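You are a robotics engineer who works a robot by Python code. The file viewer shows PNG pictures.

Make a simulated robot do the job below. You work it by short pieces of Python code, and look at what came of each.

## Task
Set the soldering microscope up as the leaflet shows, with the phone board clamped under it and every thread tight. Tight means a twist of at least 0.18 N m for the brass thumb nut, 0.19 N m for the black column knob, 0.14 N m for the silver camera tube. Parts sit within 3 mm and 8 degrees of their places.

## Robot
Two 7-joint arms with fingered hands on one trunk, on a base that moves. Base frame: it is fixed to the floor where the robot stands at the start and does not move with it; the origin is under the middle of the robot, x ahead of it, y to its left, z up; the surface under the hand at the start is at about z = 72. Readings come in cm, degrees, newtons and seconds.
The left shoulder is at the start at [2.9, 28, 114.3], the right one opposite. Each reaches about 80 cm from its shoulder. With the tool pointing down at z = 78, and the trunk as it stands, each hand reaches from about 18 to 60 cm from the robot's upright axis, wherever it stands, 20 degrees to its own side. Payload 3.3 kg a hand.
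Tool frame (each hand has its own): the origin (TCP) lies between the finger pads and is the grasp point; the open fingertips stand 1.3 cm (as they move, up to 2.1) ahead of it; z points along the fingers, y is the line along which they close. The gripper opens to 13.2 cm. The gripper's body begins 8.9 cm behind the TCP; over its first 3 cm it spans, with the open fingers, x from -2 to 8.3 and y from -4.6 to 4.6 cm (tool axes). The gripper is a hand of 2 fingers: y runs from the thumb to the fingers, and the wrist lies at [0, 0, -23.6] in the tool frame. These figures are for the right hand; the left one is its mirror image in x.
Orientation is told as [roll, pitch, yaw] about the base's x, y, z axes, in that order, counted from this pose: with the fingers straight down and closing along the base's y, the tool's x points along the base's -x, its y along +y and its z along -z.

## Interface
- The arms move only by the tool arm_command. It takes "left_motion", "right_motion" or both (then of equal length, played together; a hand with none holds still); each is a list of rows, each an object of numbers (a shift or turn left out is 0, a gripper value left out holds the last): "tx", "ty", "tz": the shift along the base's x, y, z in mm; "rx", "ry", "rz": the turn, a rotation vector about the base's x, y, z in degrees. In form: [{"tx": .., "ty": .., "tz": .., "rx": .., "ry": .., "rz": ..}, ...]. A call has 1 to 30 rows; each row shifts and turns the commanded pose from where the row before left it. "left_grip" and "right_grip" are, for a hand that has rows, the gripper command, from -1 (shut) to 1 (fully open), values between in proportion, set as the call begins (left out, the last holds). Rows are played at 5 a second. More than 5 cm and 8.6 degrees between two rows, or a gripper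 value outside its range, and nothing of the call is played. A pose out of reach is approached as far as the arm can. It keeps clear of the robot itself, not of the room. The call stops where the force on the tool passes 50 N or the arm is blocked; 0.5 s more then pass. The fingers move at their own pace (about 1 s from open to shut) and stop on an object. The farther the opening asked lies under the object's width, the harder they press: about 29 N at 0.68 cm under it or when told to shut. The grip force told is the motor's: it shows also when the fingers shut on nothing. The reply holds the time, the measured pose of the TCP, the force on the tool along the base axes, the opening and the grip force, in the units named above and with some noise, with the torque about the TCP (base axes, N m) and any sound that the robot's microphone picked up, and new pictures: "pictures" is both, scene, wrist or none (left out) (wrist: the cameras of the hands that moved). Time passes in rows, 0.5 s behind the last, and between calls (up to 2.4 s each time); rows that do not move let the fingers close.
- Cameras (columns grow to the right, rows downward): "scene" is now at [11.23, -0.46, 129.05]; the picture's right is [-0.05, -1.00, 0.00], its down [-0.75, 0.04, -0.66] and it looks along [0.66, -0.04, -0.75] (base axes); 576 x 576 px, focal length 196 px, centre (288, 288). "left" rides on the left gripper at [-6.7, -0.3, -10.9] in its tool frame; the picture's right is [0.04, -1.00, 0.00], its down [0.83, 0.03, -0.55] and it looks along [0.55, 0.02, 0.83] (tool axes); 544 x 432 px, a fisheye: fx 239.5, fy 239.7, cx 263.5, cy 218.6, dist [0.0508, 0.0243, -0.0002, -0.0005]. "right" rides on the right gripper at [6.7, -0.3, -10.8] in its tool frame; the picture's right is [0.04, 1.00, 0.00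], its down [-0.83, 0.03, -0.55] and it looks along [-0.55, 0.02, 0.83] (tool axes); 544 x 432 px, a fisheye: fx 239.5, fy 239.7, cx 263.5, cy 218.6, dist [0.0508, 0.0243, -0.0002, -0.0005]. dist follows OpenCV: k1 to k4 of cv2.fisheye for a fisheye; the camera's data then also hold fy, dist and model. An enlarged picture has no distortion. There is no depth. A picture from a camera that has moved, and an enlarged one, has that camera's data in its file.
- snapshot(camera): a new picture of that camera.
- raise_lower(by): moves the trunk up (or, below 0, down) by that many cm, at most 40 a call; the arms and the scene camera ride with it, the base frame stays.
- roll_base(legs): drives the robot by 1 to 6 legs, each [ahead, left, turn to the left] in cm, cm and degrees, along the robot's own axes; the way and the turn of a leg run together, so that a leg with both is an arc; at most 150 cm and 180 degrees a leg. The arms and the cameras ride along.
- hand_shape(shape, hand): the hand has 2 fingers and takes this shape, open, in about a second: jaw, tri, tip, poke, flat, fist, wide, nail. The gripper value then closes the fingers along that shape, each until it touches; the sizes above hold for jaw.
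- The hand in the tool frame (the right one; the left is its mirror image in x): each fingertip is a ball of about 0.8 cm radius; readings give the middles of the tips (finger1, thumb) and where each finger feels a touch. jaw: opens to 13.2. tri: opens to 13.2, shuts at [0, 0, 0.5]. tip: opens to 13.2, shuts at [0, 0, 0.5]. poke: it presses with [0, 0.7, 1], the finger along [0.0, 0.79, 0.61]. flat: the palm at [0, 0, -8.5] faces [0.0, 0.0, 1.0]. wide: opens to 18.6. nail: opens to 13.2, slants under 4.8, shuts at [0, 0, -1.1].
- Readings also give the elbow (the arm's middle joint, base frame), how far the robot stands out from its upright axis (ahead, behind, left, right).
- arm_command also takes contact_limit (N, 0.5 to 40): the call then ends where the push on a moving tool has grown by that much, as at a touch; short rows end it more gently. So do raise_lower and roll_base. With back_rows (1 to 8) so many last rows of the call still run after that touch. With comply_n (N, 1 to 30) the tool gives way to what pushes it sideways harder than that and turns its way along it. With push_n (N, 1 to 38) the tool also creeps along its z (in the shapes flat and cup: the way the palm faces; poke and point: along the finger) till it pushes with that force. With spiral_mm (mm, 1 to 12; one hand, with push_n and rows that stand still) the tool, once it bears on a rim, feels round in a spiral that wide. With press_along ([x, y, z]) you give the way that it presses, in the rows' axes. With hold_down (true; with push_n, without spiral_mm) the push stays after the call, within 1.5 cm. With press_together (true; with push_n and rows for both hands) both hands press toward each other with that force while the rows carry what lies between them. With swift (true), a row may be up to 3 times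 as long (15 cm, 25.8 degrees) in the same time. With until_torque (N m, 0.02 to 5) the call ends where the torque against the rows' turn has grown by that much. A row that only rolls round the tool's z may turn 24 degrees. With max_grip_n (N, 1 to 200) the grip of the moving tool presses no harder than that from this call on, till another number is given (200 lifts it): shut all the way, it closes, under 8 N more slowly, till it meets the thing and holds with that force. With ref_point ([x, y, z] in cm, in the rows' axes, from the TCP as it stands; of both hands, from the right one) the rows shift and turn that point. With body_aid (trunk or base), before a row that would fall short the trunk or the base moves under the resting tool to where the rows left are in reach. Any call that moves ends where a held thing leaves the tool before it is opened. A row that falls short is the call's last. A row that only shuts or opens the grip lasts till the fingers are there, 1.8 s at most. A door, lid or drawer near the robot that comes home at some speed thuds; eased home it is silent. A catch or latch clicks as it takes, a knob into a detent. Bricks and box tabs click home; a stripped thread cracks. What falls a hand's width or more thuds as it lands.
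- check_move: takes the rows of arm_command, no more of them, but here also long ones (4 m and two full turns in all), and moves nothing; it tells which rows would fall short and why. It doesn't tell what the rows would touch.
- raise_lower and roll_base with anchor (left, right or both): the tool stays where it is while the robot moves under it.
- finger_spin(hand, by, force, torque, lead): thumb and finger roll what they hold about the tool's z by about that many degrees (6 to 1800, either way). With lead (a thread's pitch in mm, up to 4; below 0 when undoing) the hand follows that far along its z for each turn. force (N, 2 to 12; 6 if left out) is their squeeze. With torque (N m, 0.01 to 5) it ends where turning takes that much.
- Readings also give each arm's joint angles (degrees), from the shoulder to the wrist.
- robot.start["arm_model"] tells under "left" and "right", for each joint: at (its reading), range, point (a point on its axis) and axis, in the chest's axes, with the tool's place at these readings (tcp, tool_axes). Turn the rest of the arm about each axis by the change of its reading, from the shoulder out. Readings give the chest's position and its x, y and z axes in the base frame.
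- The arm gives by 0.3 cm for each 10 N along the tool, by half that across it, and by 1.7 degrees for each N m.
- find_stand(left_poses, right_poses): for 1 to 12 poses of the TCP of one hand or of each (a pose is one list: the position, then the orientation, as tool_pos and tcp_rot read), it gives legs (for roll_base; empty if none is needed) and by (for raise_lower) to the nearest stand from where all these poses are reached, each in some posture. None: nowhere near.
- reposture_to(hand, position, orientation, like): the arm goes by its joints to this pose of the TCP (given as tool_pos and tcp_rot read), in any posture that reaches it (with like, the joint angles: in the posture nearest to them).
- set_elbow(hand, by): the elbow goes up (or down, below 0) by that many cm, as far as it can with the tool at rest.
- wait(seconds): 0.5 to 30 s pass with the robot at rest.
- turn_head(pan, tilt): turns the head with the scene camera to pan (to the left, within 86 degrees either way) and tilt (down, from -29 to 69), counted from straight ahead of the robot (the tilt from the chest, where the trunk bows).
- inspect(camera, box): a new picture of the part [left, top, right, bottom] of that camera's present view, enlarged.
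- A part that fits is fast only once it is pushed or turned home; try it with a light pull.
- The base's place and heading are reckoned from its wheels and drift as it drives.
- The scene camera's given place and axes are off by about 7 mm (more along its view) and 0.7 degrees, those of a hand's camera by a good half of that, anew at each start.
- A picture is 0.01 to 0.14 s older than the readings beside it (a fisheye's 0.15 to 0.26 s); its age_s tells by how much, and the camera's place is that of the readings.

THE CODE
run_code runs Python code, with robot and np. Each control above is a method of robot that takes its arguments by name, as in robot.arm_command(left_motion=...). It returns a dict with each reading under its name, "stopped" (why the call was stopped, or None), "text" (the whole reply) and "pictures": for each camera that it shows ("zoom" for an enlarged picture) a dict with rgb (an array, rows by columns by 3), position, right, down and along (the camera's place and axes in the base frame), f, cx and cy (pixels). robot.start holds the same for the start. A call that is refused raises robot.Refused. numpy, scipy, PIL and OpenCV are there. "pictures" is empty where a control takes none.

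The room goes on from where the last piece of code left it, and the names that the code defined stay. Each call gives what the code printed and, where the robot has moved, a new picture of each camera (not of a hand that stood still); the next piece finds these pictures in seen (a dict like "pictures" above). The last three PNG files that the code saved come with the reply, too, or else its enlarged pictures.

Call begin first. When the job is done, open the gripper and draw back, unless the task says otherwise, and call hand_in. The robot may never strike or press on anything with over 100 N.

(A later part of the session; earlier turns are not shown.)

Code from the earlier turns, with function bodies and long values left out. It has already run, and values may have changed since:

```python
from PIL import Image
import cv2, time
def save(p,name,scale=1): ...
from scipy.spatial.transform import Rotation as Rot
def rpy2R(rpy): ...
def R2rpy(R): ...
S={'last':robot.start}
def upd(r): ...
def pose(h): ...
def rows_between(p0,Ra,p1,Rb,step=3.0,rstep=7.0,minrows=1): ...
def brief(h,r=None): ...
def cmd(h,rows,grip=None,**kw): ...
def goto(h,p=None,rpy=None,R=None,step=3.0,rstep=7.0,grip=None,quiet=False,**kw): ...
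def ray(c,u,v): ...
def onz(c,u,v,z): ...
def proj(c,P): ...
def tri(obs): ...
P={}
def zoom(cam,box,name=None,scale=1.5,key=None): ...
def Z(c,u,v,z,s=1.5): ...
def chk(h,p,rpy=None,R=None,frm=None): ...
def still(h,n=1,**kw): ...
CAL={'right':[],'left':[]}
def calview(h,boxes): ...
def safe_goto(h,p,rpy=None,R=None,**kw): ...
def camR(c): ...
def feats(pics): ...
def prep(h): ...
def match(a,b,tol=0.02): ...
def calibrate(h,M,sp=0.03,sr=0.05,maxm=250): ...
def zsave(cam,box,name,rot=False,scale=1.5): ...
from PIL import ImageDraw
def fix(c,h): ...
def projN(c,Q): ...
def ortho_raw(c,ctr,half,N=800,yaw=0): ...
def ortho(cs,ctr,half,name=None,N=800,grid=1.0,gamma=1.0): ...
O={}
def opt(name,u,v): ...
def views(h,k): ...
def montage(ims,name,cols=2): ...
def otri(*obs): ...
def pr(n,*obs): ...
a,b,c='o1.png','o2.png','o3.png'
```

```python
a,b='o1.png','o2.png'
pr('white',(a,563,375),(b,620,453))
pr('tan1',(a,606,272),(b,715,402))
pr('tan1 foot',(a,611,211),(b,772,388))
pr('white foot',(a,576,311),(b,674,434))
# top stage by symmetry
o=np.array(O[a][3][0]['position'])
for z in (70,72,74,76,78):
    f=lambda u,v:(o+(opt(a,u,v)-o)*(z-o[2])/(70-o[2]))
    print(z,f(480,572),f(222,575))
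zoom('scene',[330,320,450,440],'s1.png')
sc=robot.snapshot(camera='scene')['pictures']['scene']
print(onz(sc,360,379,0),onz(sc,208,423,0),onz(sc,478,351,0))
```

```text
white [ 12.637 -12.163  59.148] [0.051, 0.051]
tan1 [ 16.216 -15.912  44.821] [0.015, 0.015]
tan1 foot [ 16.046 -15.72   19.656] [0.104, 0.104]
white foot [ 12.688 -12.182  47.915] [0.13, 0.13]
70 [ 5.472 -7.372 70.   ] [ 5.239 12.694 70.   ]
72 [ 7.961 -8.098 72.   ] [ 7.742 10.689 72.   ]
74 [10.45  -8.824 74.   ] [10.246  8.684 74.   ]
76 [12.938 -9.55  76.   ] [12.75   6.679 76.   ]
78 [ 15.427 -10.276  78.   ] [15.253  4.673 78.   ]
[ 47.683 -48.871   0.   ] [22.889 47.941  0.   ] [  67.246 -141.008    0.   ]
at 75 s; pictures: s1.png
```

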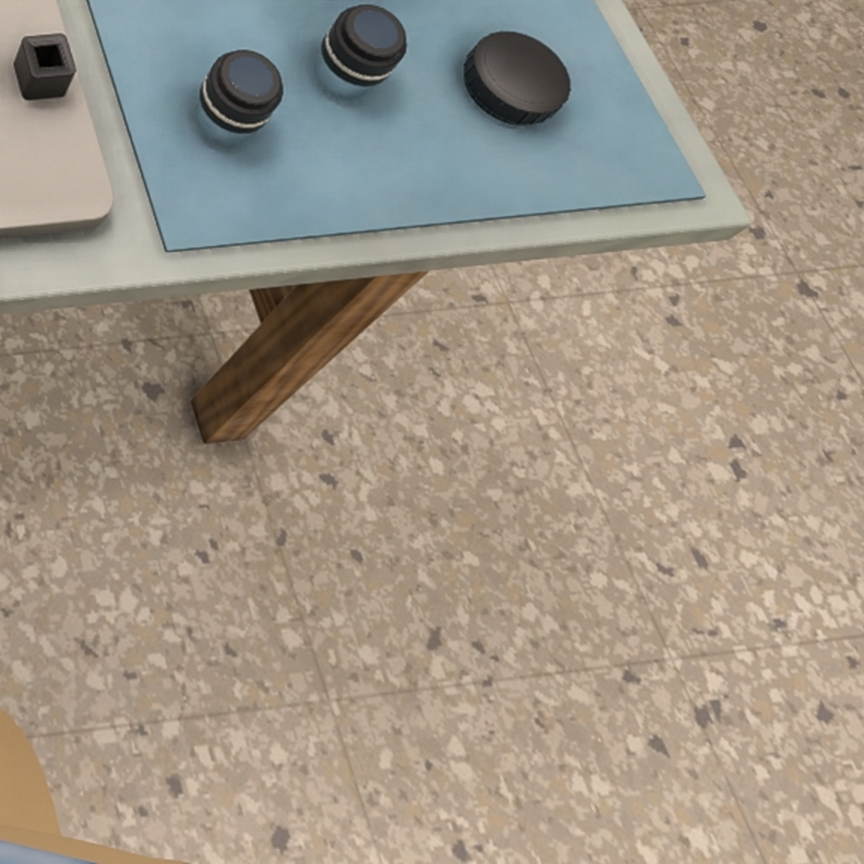

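```python
AM=robot.start['arm_model']
def rotm(ax,deg):
    a=np.radians(deg); x,y,z=ax; K=np.array([[0,-z,y],[z,0,-x],[-y,x,0]]); return np.eye(3)+np.sin(a)*K+(1-np.cos(a))*K@K
def fk(h,q):
    m=AM[h]; R=np.eye(3); t=np.zeros(3); pts=[];axs=[]
    for i in range(7):
        ax=np.array(m['axis'][i]); ax=ax/np.linalg.norm(ax); p=np.array(m['point'][i])
        pts.append(R@p+t); axs.append(R@ax)
        Ri=rotm(ax,q[i]-m['at'][i]); t=R@(p-Ri@p)+t; R=R@Ri
    return R@np.array(m['tcp'])+t, R@np.array(m['tool_axes']).T, np.array(pts), np.array(axs)
r=S['last']
for h in ('left','right'):
    p,R,pts,_=fk(h,r[h+'_joint angles']); C=np.array(r['chest axes']).T
    print(C@p+r['chest position'],r[h+'_tool_pos'],R2rpy(C@R),r[h+'_tcp_rot']); print((C@pts.T).T+r['chest position'])
def ik(h,p,R,q0,margin=3):
    rg=np.array(AM[h]['range']); lo,hi=rg[:,0]+margin,rg[:,1]-margin
    q=np.clip(np.array(q0,float),lo,hi)
    for it in range(150):
        pp,RR,pts,axs=fk(h,q)
        e=np.r_[p-pp,20*Rot.from_matrix(R@RR.T).as_rotvec()]
        if np.linalg.norm(e)<0.03: break
        J=np.r_[np.cross(axs,pp-pts).T,20*axs.T]
        free=np.ones(7,bool)
        for _ in range(3):
            Jf=J*free; dq=np.degrees(Jf.T@np.linalg.solve(Jf@Jf.T+2*np.eye(6),e))
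            bad=((q<=lo+1e-6)&(dq<0))|((q>=hi-1e-6)&(dq>0))
            if not bad.any(): break
            free&=~bad
        dq*=min(1,12/max(abs(dq).max(),1e-9)); q=np.clip(q+dq,lo,hi)
    return q,np.linalg.norm(e)
def reach(h,stand,p,rpy,q0=None,R=None):
    x,y,hd,zc=stand; C=rotm([0,0,1],hd); cp=np.array([x,y,zc])+C@np.array([1.4,0,0])
    Rw=R if R is not None else rpy2R(rpy)
    seeds=[q0] if q0 is not None else [[110,10,-110,80,-70,20,j] for j in (-90,0,90)]
    best=min((ik(h,C.T@(np.array(p)-cp),C.T@Rw,s) for s in seeds),key=lambda t:t[1])
    return np.round(best[0]),round(best[1],2)
T={'tray':([79.4,-21,73.5],[0,0,91]),'nut2':([79.5,-4.3,73.5],[0,0,5]),'clamp2':([78,-44.4,73.5],[0,0,80]),'sleeve':([83.6,-36,82],[0,0,12]),'sleeveUp':([83.6,-36,92],[0,0,12]),'col':([72.3,-5.6,90],[0,0,5]),'colUp':([72.3,-5.6,100],[0,0,5]),'plate':([44.4,-5.4,75],[0,0,95]),'stud':([43.8,1.3,77],[0,0,95]),'top':([57,-4.2,110],[0,0,95])}
for st in ((21,-3,5.4,114),(21,-3,5.4,104),(19,-5,25,114),(18.5,-5,35,114),(18.5,-5,35,107),(18.5,-5,35,120)):
    print(st)
    for k,(p,rpy) in T.items(): print('  ',k,*reach('right',st,p,rpy))
```

```text
[ 47.559  19.949 100.221] [47.97, 20.05, 99.98] [-29.962   0.05  100.151] [-29.7, 0.0, 100.2]
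[[  2.201  21.28  127.463]
 [  2.201  27.88  127.471]
 [  9.981  30.639 130.331]
 [ 29.348  34.725 135.979]
 [ 34.577  17.325 127.618]
 [ 35.937  17.887 120.701]
 [ 38.645  18.366 115.931]]
[ 31.592 -41.853 113.199] [32.1, -41.88, 113.06] [-0.472 -0.147 30.034] [-0.4, 0.0, 30.0]
[[  2.201 -21.55  127.416]
 [  2.201 -28.16  127.409]
 [  4.495 -35.224 132.016]
 [ 12.429 -50.628 143.116]
 [ 28.741 -39.057 142.824]
 [ 31.442 -41.71  136.836]
 [ 31.481 -41.739 131.339]]
(21, -3, 5.4, 114)
   tray [  80.   -6. -144.   13.  -55.   46.  -44.] 1.84
   nut2 [  81.  -20. -144.   16.  -47.   38.   62.] 4.95
   clamp2 [  78.   18. -144.   11.  -52.   50.  -56.] 1.43
   sleeve [  92.   11. -144.   20.  -57.   49.   20.] 3.35
   sleeveUp [ 104.   12. -144.   25.  -68.   51.   15.] 3.76
   col [ 108.  -20. -144.   38.  -59.   57.   66.] 0.14
   colUp [ 121.  -20. -144.   38.  -66.   66.   61.] 1.16
   plate [  83.   -6. -106.  111.  -78.  -11.   27.] 0.0
   stud [  86.  -18. -102.   97.  -80.   -5.   25.] 0.0
   top [ 148.   -9. -119.   76.  -67.   64.   -6.] 0.01
(21, -3, 5.4, 104)
   tray [  98.   -2. -144.   33.  -58.   48.  -39.] 1.21
   nut2 [  94.  -20. -144.   22.  -54.   47.   62.] 3.99
   clamp2 [  93.   20. -144.   19.  -68.   50.  -65.] 1.02
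   sleeve [ 104.   12. -144.   25.  -68.   51.   15.] 3.76
   sleeveUp [ 120.   15. -144.   39.  -69.   50.   19.] 5.47
   col [ 121.  -20. -144.   38.  -66.   66.   61.] 1.16
   colUp [ 132.  -20. -144.   38.  -71.   72.   56.] 3.43
   plate [ 105.   -6. -100.  121.  -73.    7.   37.] 0.0
   stud [ 117.  -18. -104.  107.  -61.   18.   37.] 0.0
   top [ 161.  -20. -144.   59.  -49.   95.   -8.] 0.2
(19, -5, 25, 114)
   tray [  91.   31. -130.   57.  -56.   21.  -34.] 0.0
   nut2 [  81.   -4. -144.   16.  -55.   46.   61.] 1.04
   clamp2 [  87.   59. -121.   52.  -62.   19.  -58.] 0.0
   sleeve [  96.   38. -132.   30.  -72.   35.    9.] 0.02
   sleeveUp [ 111.   36. -144.   33.  -81.   43.    6.] 0.32
   col [ 108.   17. -112.   68.  -81.   22.   70.] 0.0
   colUp [ 124.   10. -126.   63.  -81.   43.   65.] 0.01
   plate [  83.    6. -107.  124.  -79.  -15.   47.] 0.0
   stud [  85.   -4. -102.  110.  -81.   -8.   43.] 0.0
   top [ 145.   12. -111.   94.  -81.   53.    5.] 0.0
(18.5, -5, 35, 114)
   tray [ 101.   48. -144.   77.  -47.   17.  -24.] 0.0
   nut2 [  84.   21. -114.   41.  -68.   16.   54.] 0.01
   clamp2 [ 105.   78. -144.   66.  -55.   18.  -52.] 0.0
   sleeve [ 103.   64. -124.   54.  -76.   17.   13.] 0.01
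   sleeveUp [ 128.   61. -144.   58.  -81.   25.   14.] 1.22
   col [ 114.   35. -117.   89.  -77.   20.   82.] 0.0
   colUp [ 130.   28. -126.   84.  -81.   36.   77.] 0.01
   plate [  94.    7. -122.  134.  -64.  -18.   62.] 0.0
   stud [  99.   -1. -118.  122.  -62.   -6.   59.] 0.0
   top [ 150.   25. -113.  107.  -81.   53.   15.] 0.01
(18.5, -5, 35, 107)
   tray [ 114.   50. -144.   83.  -57.   19.  -25.] 0.0
   nut2 [  99.   23. -128.   57.  -65.   25.   66.] 0.0
   clamp2 [ 122.   82. -138.   68.  -76.   10.  -60.] 0.01
   sleeve [ 123.   60. -143.   56.  -79.   26.   14.] 0.01
   sleeveUp [ 133.   57. -144.   55.  -81.   27.   14.] 5.8
   col [ 125.   31. -121.   86.  -81.   30.   79.] 0.0
   colUp [ 141.   19. -139.   74.  -81.   52.   68.] 0.0
   plate [ 133.  -13. -144.  141.  -18.   -5.   66.] 0.29
   stud [ 102.    4. -101.  128.  -75.    4.   63.] 0.0
   top [ 164.   12. -131.   92.  -81.   70.   -3.] 0.0
(18.5, -5, 35, 120)
   tray [  84.   47. -129.   66.  -48.   13.  -31.] 0.0
   nut2 [  79.   14. -134.   34.  -51.   30.   65.] 0.02
   clamp2 [  86.   71. -144.   60.  -36.   24.  -43.] 0.02
   sleeve [  92.   62. -124.   51.  -65.   20.   16.] 0.01
   sleeveUp [ 114.   63. -132.   55.  -80.   20.   13.] 0.01
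   col [  99.   37. -106.   86.  -81.    8.   79.] 0.0
   colUp [ 119.   33. -118.   87.  -81.   25.   80.] 0.0
   plate [  84.    6. -129.  124.  -59.  -25.   52.] 0.0
   stud [  90.   -3. -125.  114.  -58.  -13.   52.] 0.0
   top [ 138.   30. -105.  116.  -81.   41.   25.] 0.0
at 75 s; pictures: none, as the robot has not moved
```

```python
safe_goto('left',[42,24,108],[-10,0,100]); r=safe_goto('left',[32,32,115],[0,0,100])
safe_goto('right',[30,-38,116],[0,0,30])
if r is not None:
    r=upd(robot.raise_lower(by=-10)); brief('left'); brief('right'); print(r['chest position'])
    r=upd(robot.roll_base(legs=[[8,-5,0],[0,0,35]])); print(r['text'])
```

```text
left pos [41.88, 24.02, 107.62] rot [-10.4, 0.2, 99.8] F [0.5, 0.0, 0.5] T [0.03, 0.0, -0.01] w 13.2 gf 0.1 stop: None
left pos [32.34, 31.8, 115.44] rot [0.2, -0.1, 99.9] F [0.3, -0.1, -0.4] T [-0.01, 0.02, 0.0] w 13.2 gf 0.0 stop: None
right pos [30.0, -38.16, 115.96] rot [-0.1, -0.2, 30.5] F [-0.3, -0.4, -0.4] T [-0.01, 0.01, 0.01] w 13.2 gf 0.1 stop: None
left pos [31.99, 31.92, 105.41] rot [0.3, -0.3, 100.0] F [-0.2, 0.2, -1.2] T [0.0, -0.03, 0.02] w 13.2 gf 0.1 stop: None
right pos [29.95, -37.99, 106.15] rot [0.1, -0.2, 30.6] F [0.2, -0.6, -0.2] T [0.03, 0.01, 0.06] w 13.2 gf 0.0 stop: None
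[0.98, -0.16, 117.43]
time_s: 83.6
left_tool_pos: [16.14, 39.33, 105.26]
left_tcp_rot: [0.3, -0.2, 134.5]
left_contact_force: [-0.1, -0.2, -0.4]
left_ft_torque: [-0.05, -0.02, 0.02]
left_gripper_width: 13.2
left_grasp_force: 0.1
left_shape: jaw
left_fingertips: [[0.05, 7.4, 0.49], [0.01, -7.49, 0.48]]
left_joint angles: [146.1, 45.1, -118.9, 119.6, -83.7, 37.6, -13.2]
left_elbow: [-4.77, 43.13, 134.85]
right_tool_pos: [54.11, -19.39, 106.09]
right_tcp_rot: [0.1, -0.2, 64.9]
right_contact_force: [-1.4, -0.2, 0.0]
right_ft_torque: [0.0, -0.03, 0.02]
right_gripper_width: 13.2
right_grasp_force: 0.1
right_shape: jaw
right_fingertips: [[-0.01, 7.42, 0.54], [0.01, -7.4, 0.49]]
right_joint angles: [160.7, 51.2, -135.7, 120.5, -83.8, 39.0, 24.2]
right_elbow: [45.42, -38.95, 135.03]
trunk travel left (down, up): [-45.6, 30.5]
robot x, y, heading: [7.95, -4.76, 34.7]
stands out: [40.4, 30.7, 53.9, 57.0]
chest position: [8.71, -4.48, 117.46]
chest axes: [[0.8236, 0.5662, -0.0341], [-0.5665, 0.8241, 0.0004], [0.0284, 0.019, 0.9994]]
head pan, tilt: [0.1, 50.0]
at 84 s; pictures: scene, right, left
```

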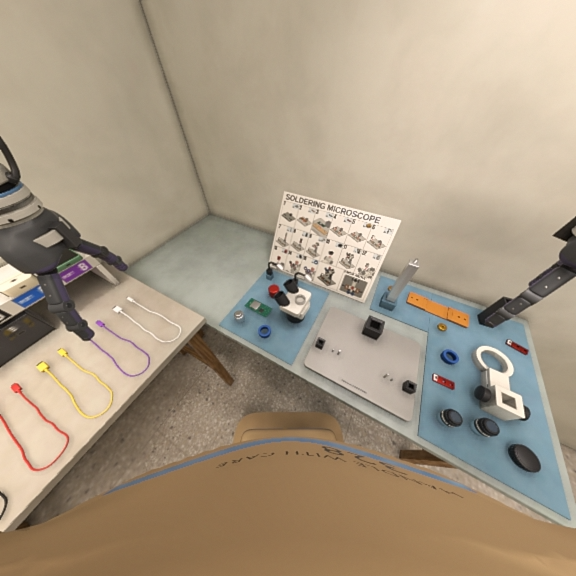

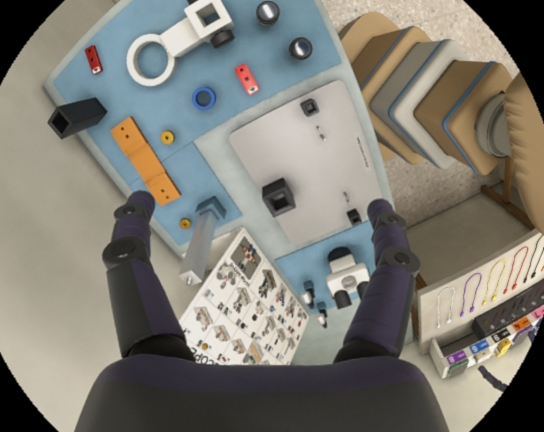

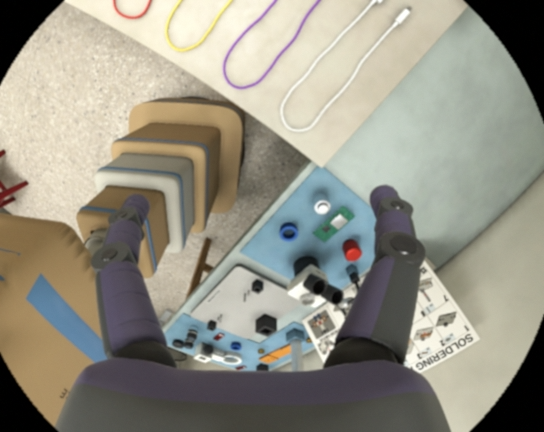

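```python
def drive_world(dx,dy,dh=0,**kw):
    hd=np.radians(S['last']['robot x, y, heading'][2])
    legs=[]
    if abs(dx)+abs(dy)>0: legs.append([float(dx*np.cos(hd)+dy*np.sin(hd)),float(-dx*np.sin(hd)+dy*np.cos(hd)),0])
    if dh: legs.append([0,0,float(dh)])
    r=upd(robot.roll_base(legs=legs,**kw)); print('base',r['robot x, y, heading'],r['stopped'],r['chest position']); return r
r=drive_world(9.5,0); brief('right'); print(r['text'][-300:])
zsave('right',[330,20,544,234],'r1.png')
```

```text
base [17.37, -4.9, 34.2] None [18.27, -4.44, 117.53]
right pos [63.66, -19.38, 106.07] rot [0.1, -0.3, 64.9] F [0.3, 0.1, -0.6] T [0.02, 0.03, -0.03] w 13.2 gf 0.0 stop: None
6, -39.47, 135.24]
trunk travel left (down, up): [-45.6, 30.5]
robot x, y, heading: [17.37, -4.9, 34.2]
stands out: [40.4, 30.3, 54.0, 57.0]
chest position: [18.27, -4.44, 117.53]
chest axes: [[0.8242, 0.5653, -0.0339], [-0.5656, 0.8247, 0.0001], [0.0281, 0.0191, 0.9994]]
head pan, tilt: [0.1, 50.0]
at 85 s; pictures: scene, right, left, r1.png
```

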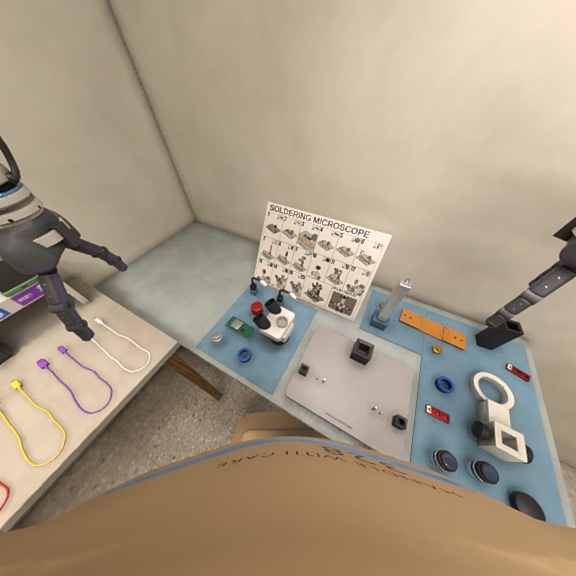

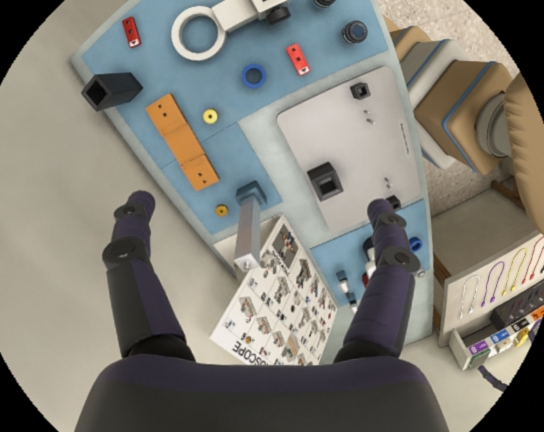

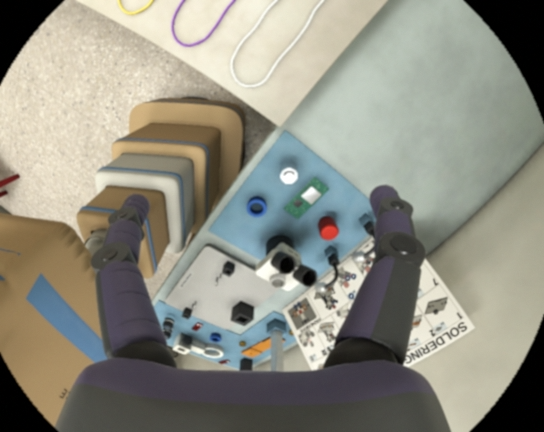

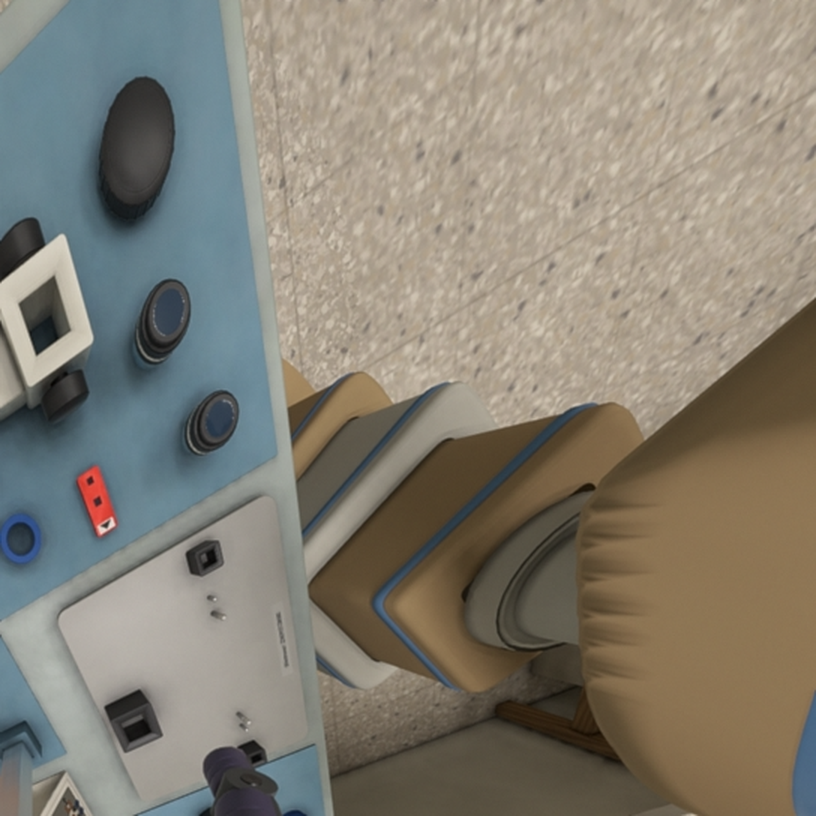

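```python
def camnow(h):
    return fix(robot.snapshot(camera=h)['pictures'][h],h)
MOUNT={}
for h in ('left','right'):
    v=CAL[h]; 
    MOUNT[h]=(Rot.from_matrix([x['R'].T@x['Rc'] for x in v]).mean().as_matrix(), np.mean([x['R'].T@(x['pc']-x['p']) for x in v],0))
FISH=dict(f=239.5,fy=239.7,cx=263.5,cy=218.6,dist=np.array([0.0508,0.0243,-0.0002,-0.0005]))
def campred(h,p=None,R=None):
    if p is None: p,R=pose(h)
    Rc=R@MOUNT[h][0]; return fix(dict(FISH,position=p+R@MOUNT[h][1],right=Rc[:,0],down=Rc[:,1],along=Rc[:,2]),h)
def look(h,Pt,half,name=None,minbox=60):
    c=campred(h); Pt=np.array(Pt,float); uv=projN(c,Pt); d=np.linalg.norm(Pt-c['position'])
    hp=min(max(minbox/2,240*half/d),215)
    u=np.clip(uv[0],hp,544-hp); v=np.clip(uv[1],hp,432-hp)
    p=robot.inspect(camera=h,box=[int(u-hp),int(v-hp),int(u+hp),int(v+hp)])['pictures']['zoom']
    p=fix(p,h); p['tool']=pose(h)
    if name: save(p,name,1.5); P[name]=p
    return p
def settle(t=0.5): return upd(robot.wait(seconds=t))
r=safe_goto('right',[76,-24,88],[0,0,91]); settle()
tA=[look('right',[79.4,y,73],5.5) for y in (-27,-21,-15)]
ortho(tA,[79.4,-21,73.38],11,'o1.png',N=1100)
r=safe_goto('right',[72,-22,84],[0,0,0]); settle()
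tB=[look('right',[79.4,y,73],5.5) for y in (-27,-21,-15)]
ortho(tB,[79.4,-21,73.38],11,'o2.png',N=1100)
save(tB[1],'r1.png',1.5)
```

```text
right pos [76.02, -24.37, 88.3] rot [-0.1, 0.2, 91.0] F [0.5, -0.5, -0.1] T [0.01, -0.01, 0.02] w 13.2 gf 0.1 stop: None
right pos [71.83, -21.89, 83.47] rot [-0.3, 0.0, -0.1] F [-0.2, 1.1, 0.4] T [0.0, 0.02, -0.01] w 13.2 gf 0.0 stop: None
at 92 s; pictures: scene, right, o1.png, o2.png, r1.png
```

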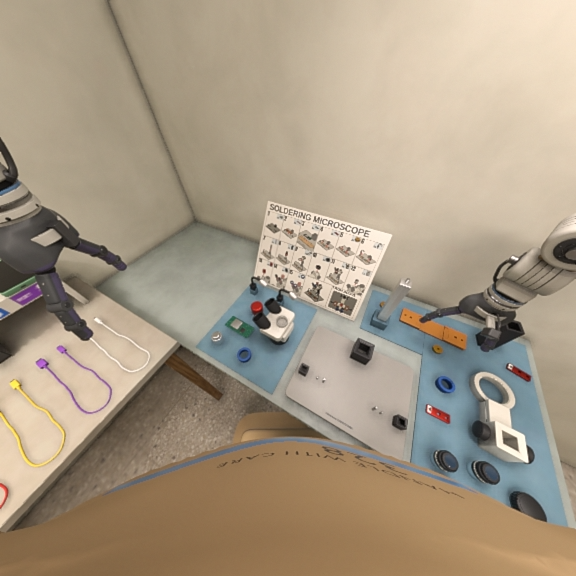

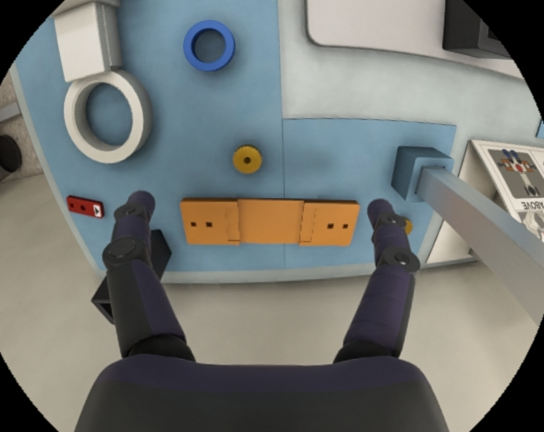

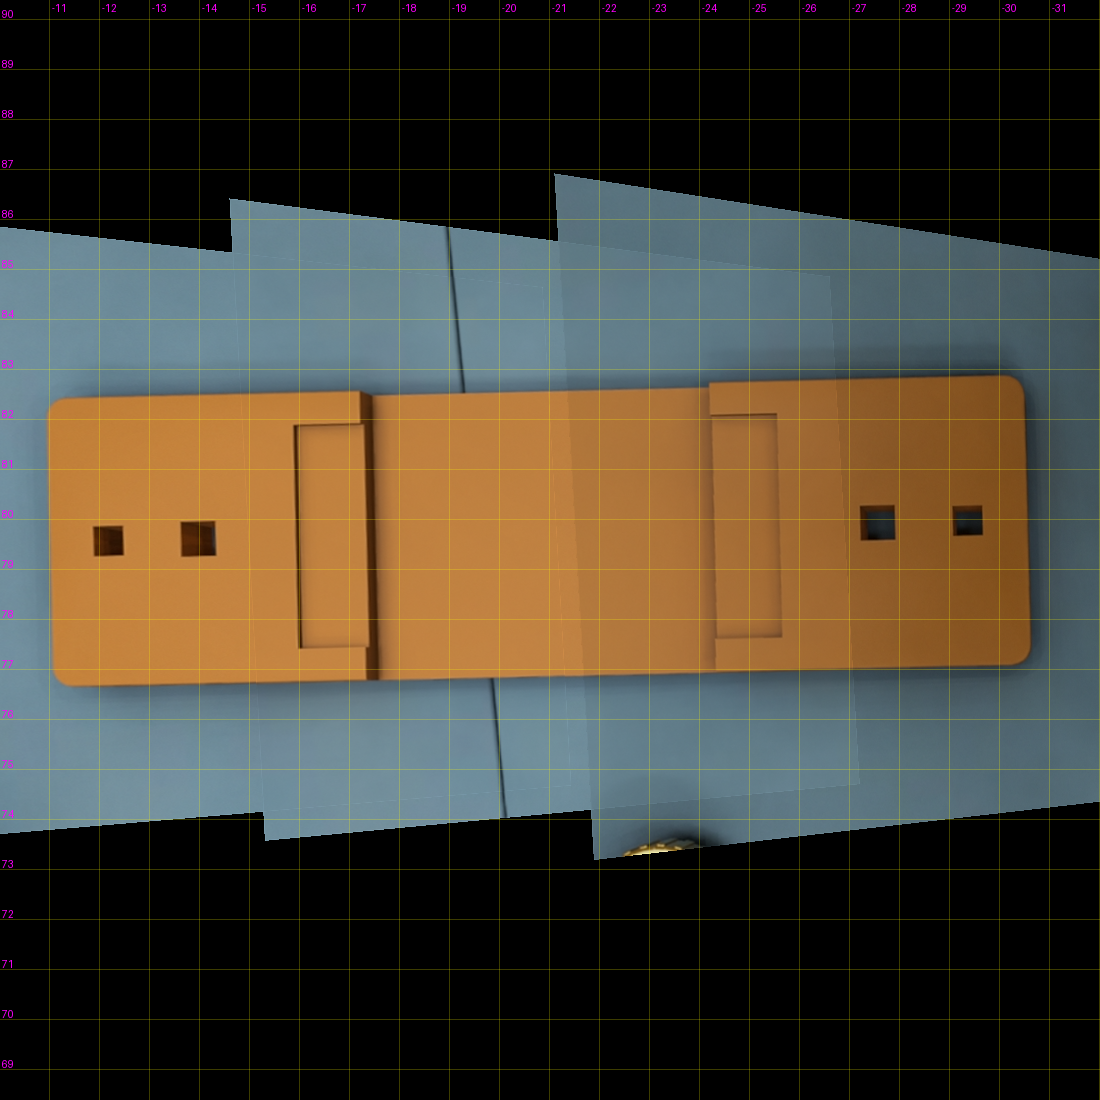

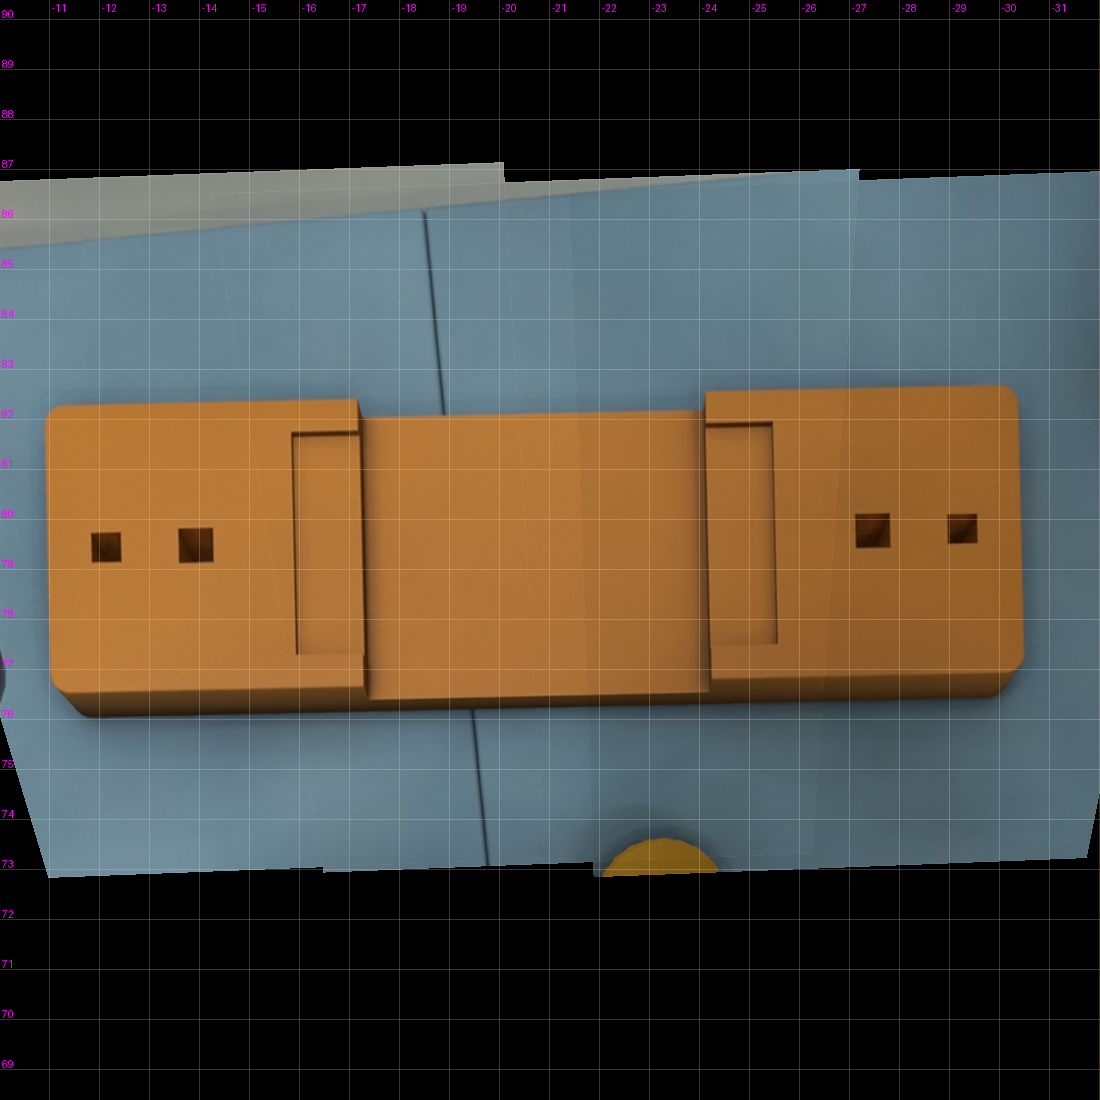

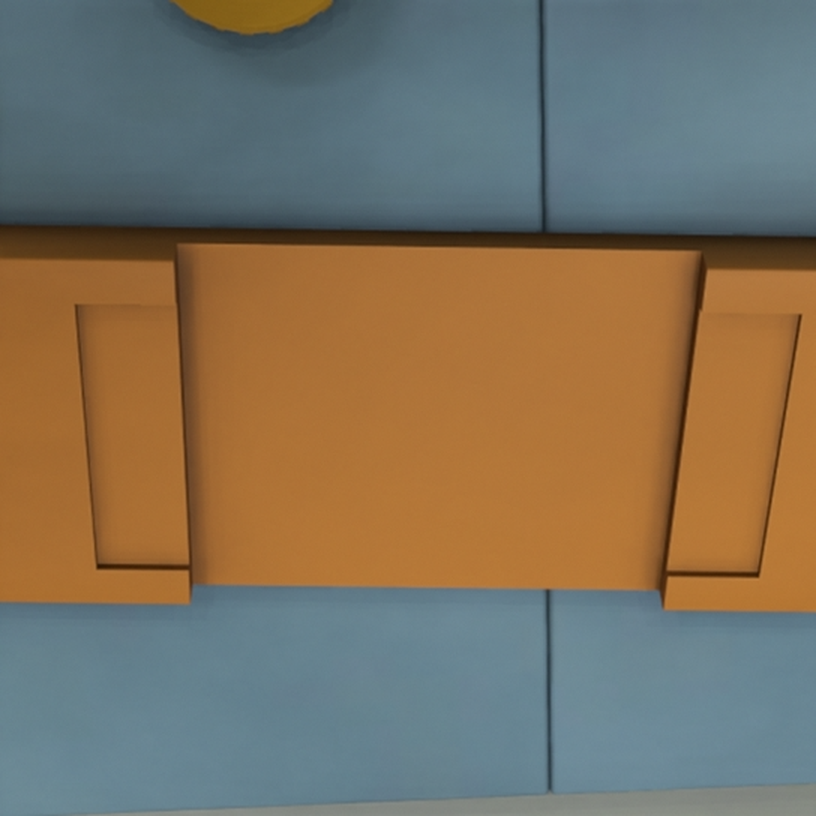

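```python
def g(w): return float(np.clip(w/13.2*2-1,-1,1))
def setw(h,w,n=1,**kw): return cmd(h,[dict(tx=0)]*n,grip=g(w),**kw)
safe_goto('right',[66,-22,92],[0,0,50])
upd(robot.turn_head(pan=-50,tilt=40))
def scenelook(Pt,half,name=None,scale=1.5):
    c=robot.snapshot(camera='scene')['pictures']['scene']; uv=projN(c,np.array(Pt,float)); q=np.array(Pt)-c['position']; d=q@c['along']
    hp=max(24,196*half/d); u=np.clip(uv[0],hp,576-hp); v=np.clip(uv[1],hp,576-hp)
    p=robot.inspect(camera='scene',box=[int(u-hp),int(v-hp),int(u+hp),int(v+hp)])['pictures']['zoom']
    if name: save(p,name,scale); P[name]=p
    return p
def toim(p,size=None):
    im=Image.fromarray(np.asarray(p['rgb']).astype(np.uint8)); return im.resize((size,size),Image.LANCZOS) if size else im
ims=[];ims2=[]
for shp in ('jaw','tip','nail'):
    upd(robot.hand_shape(shape=shp,hand='right'))
    for w in (6,2.5,0):
        r=setw('right',w); print(shp,w,r['right_gripper_width'],r['right_fingertips'],r['right_grasp_force'])
        ims.append(toim(scenelook(pose('right')[0]+[0,0,4],8),400))
        ims2.append(toim(look('right',pose('right')[0]+[0,0,1],5),400))
montage(ims,'m1.png',3); montage(ims2,'m2.png',3)
```

```text
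right pos [65.87, -22.04, 92.21] rot [0.2, -0.3, 50.0] F [0.0, 0.3, 0.3] T [0.0, -0.01, -0.02] w 13.2 gf 0.0 stop: None
jaw 6 5.89 [[0.02, 3.68, 0.52], [0.05, -3.81, 0.58]] 0.1
jaw 2.5 2.52 [[0.01, 1.79, 0.33], [0.04, -2.03, 0.42]] 0.0
jaw 0 0.0 [[-0.02, 0.42, 0.54], [-0.06, -0.62, 0.42]] 29.0
tip 6 5.79 [[-0.08, 3.59, 0.48], [0.0, -3.79, 0.38]] 0.0
tip 2.5 2.35 [[0.06, 1.92, 0.49], [0.01, -2.09, 0.48]] 0.1
tip 0 0.0 [[-0.05, 0.48, 0.49], [0.09, -0.52, 0.42]] 28.9
nail 6 6.11 [[0.02, 2.99, -0.42], [-0.02, -3.38, -0.14]] 0.0
nail 2.5 2.43 [[-0.09, 1.93, -1.02], [-0.05, -2.04, -1.04]] 0.1
nail 0 0.01 [[0.03, 0.46, -1.02], [-0.1, -0.85, -1.16]] 26.1
at 113 s; pictures: scene, right, m1.png, m2.png
```

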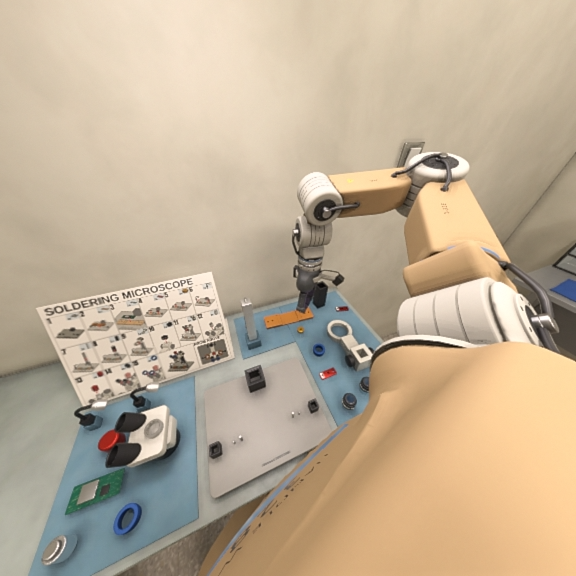

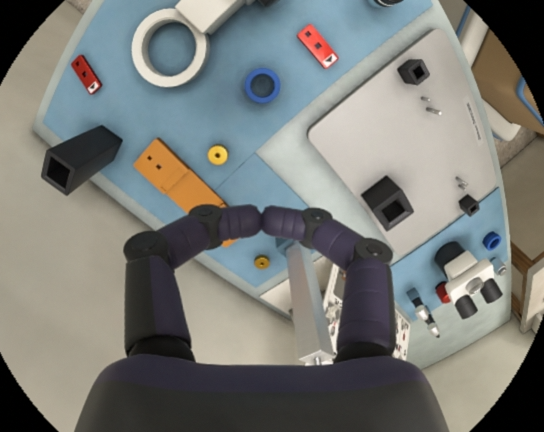

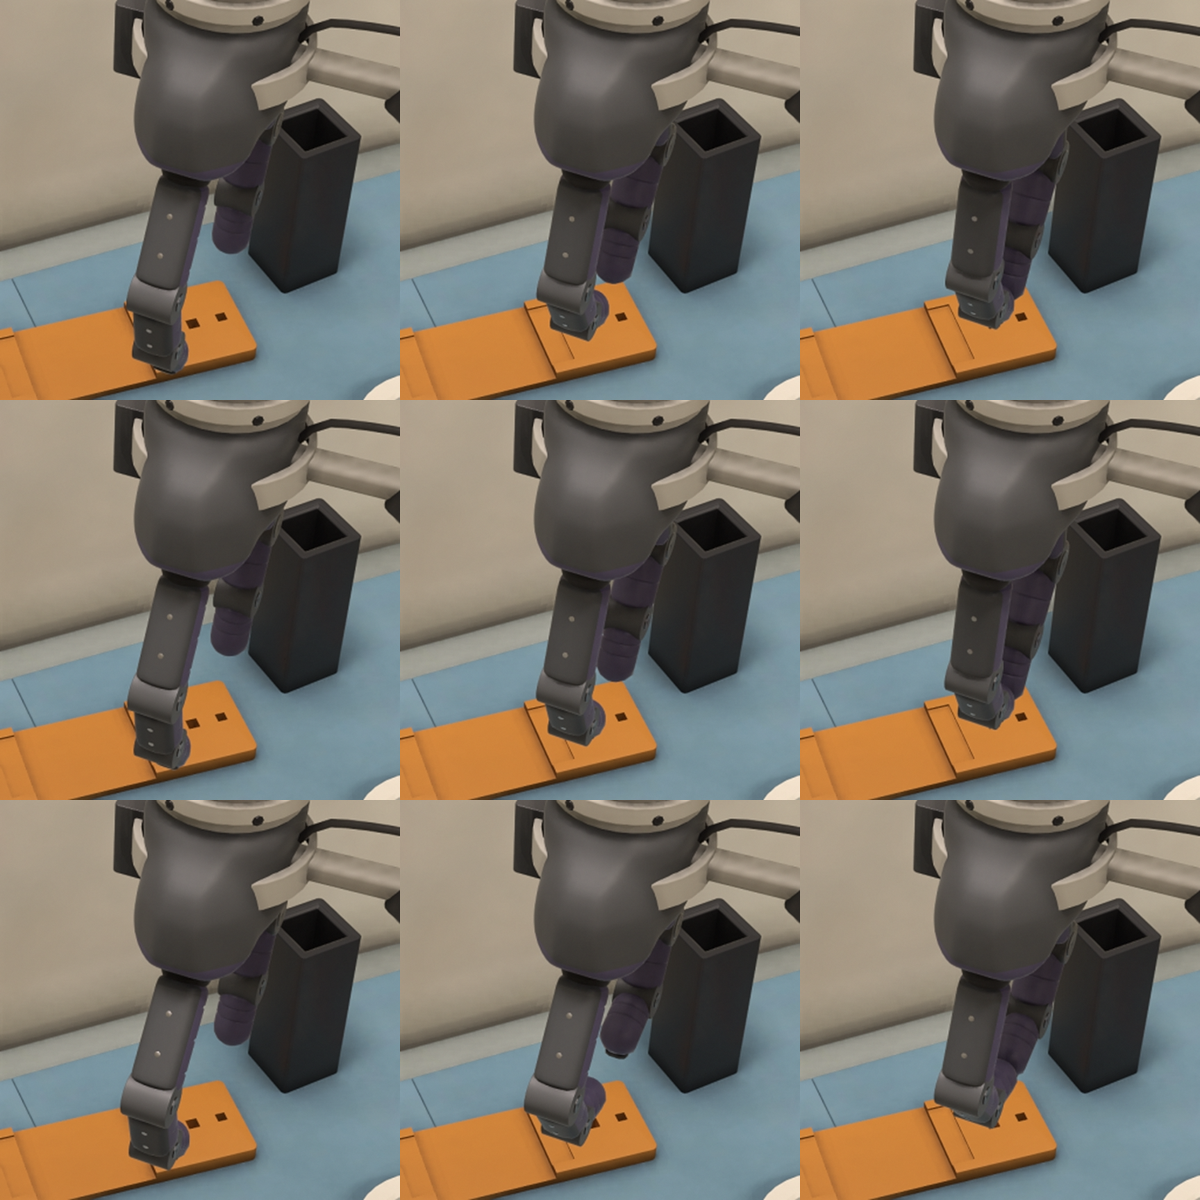

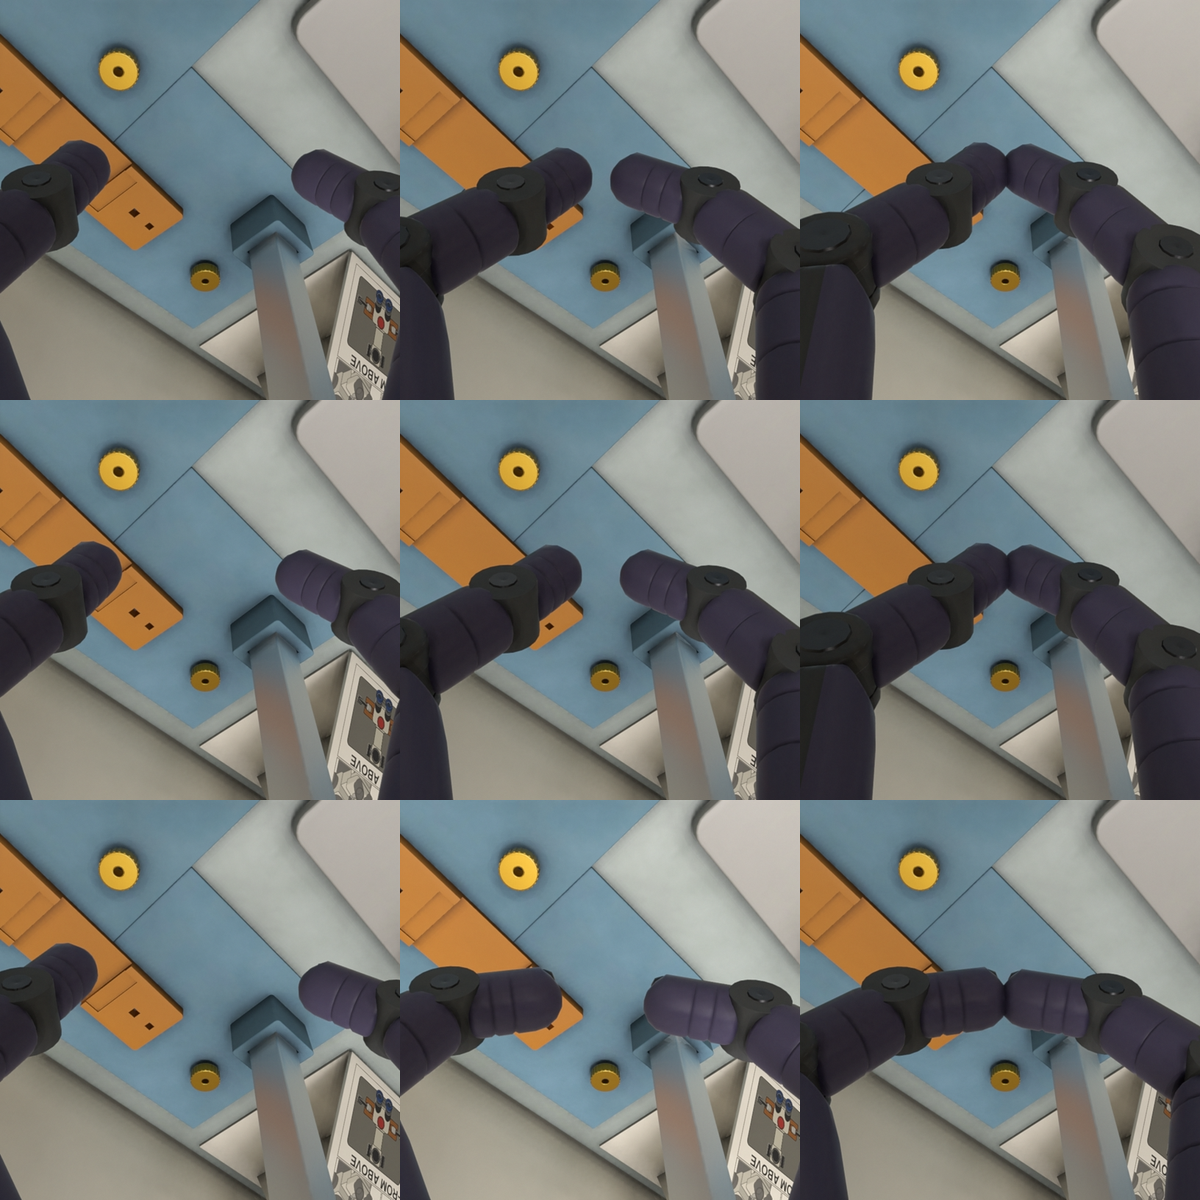

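```python
def planeview(cs,o,ex,ey,half,N=500,grid=1.0,name=None,gamma=1.0):
    # picture of the plane through o; right=ex, down=ey
    if isinstance(cs,dict): cs=[cs]
    s=(np.arange(N)-(N-1)/2)*(2*half/N); a,b=np.meshgrid(s,s)
    Q=np.array(o)+a[...,None]*np.array(ex)+b[...,None]*np.array(ey)
    acc=np.zeros((N,N,3));w=np.zeros((N,N))
    for c in cs:
        uv=projN(c,Q).astype(np.float32); H,W=c['rgb'].shape[:2]
        ok=(uv[...,0]>0)&(uv[...,0]<W-1)&(uv[...,1]>0)&(uv[...,1]<H-1)
        acc+=cv2.remap(np.asarray(c['rgb']).astype(np.uint8),uv[...,0],uv[...,1],cv2.INTER_CUBIC)*ok[...,None]; w+=ok
    im=Image.fromarray((255*(acc/np.maximum(w,1)[...,None]/255)**gamma).astype(np.uint8)); d=ImageDraw.Draw(im,'RGBA'); k=N/(2*half)
    if grid:
        for x in np.arange(-np.floor(half/grid)*grid,half,grid):
            r=(N-1)/2+x*k; al=140 if abs(x)<1e-6 else 60
            d.line([(0,r),(N,r)],fill=(255,255,0,al)); d.text((2,r-11),'%g'%round(x,2),fill=(255,0,255,255))
            d.line([(r,0),(r,N)],fill=(255,255,0,al)); d.text((r+2,2),'%g'%round(x,2),fill=(255,0,255,255))
    if name: im.save(name); PV[name]=(np.array(o,float),np.array(ex,float),np.array(ey,float),half,N,cs)
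    return im
PV={}
ims=[]
for shp,w in (('nail',3.5),('nail',2.3),('tip',2.5),('tip',6)):
    upd(robot.hand_shape(shape=shp,hand='right')); r=setw('right',w); settle()
    p,R=pose('right'); c=fix(robot.inspect(camera='right',box=[110,120,420,430])['pictures']['zoom'],'right')
    ims.append(planeview(c,p+R@np.array([0.9,0,-3]),R[:,1],R[:,2],7.5,N=600,gamma=0.6)); print(shp,w,r['right_gripper_width'],r['right_fingertips'])
montage(ims,'m1.png',2)
```

```text
nail 3.5 3.61 [[0.03, 2.51, -1.11], [0.0, -2.7, -1.19]]
nail 2.3 2.38 [[-0.05, 1.48, -1.3], [-0.03, -2.05, -1.31]]
tip 2.5 2.49 [[-0.03, 1.88, 0.5], [0.0, -2.2, 0.41]]
tip 6 5.8 [[0.03, 3.64, 0.5], [0.08, -3.83, 0.34]]
at 129 s; pictures: scene, right, m1.png
```

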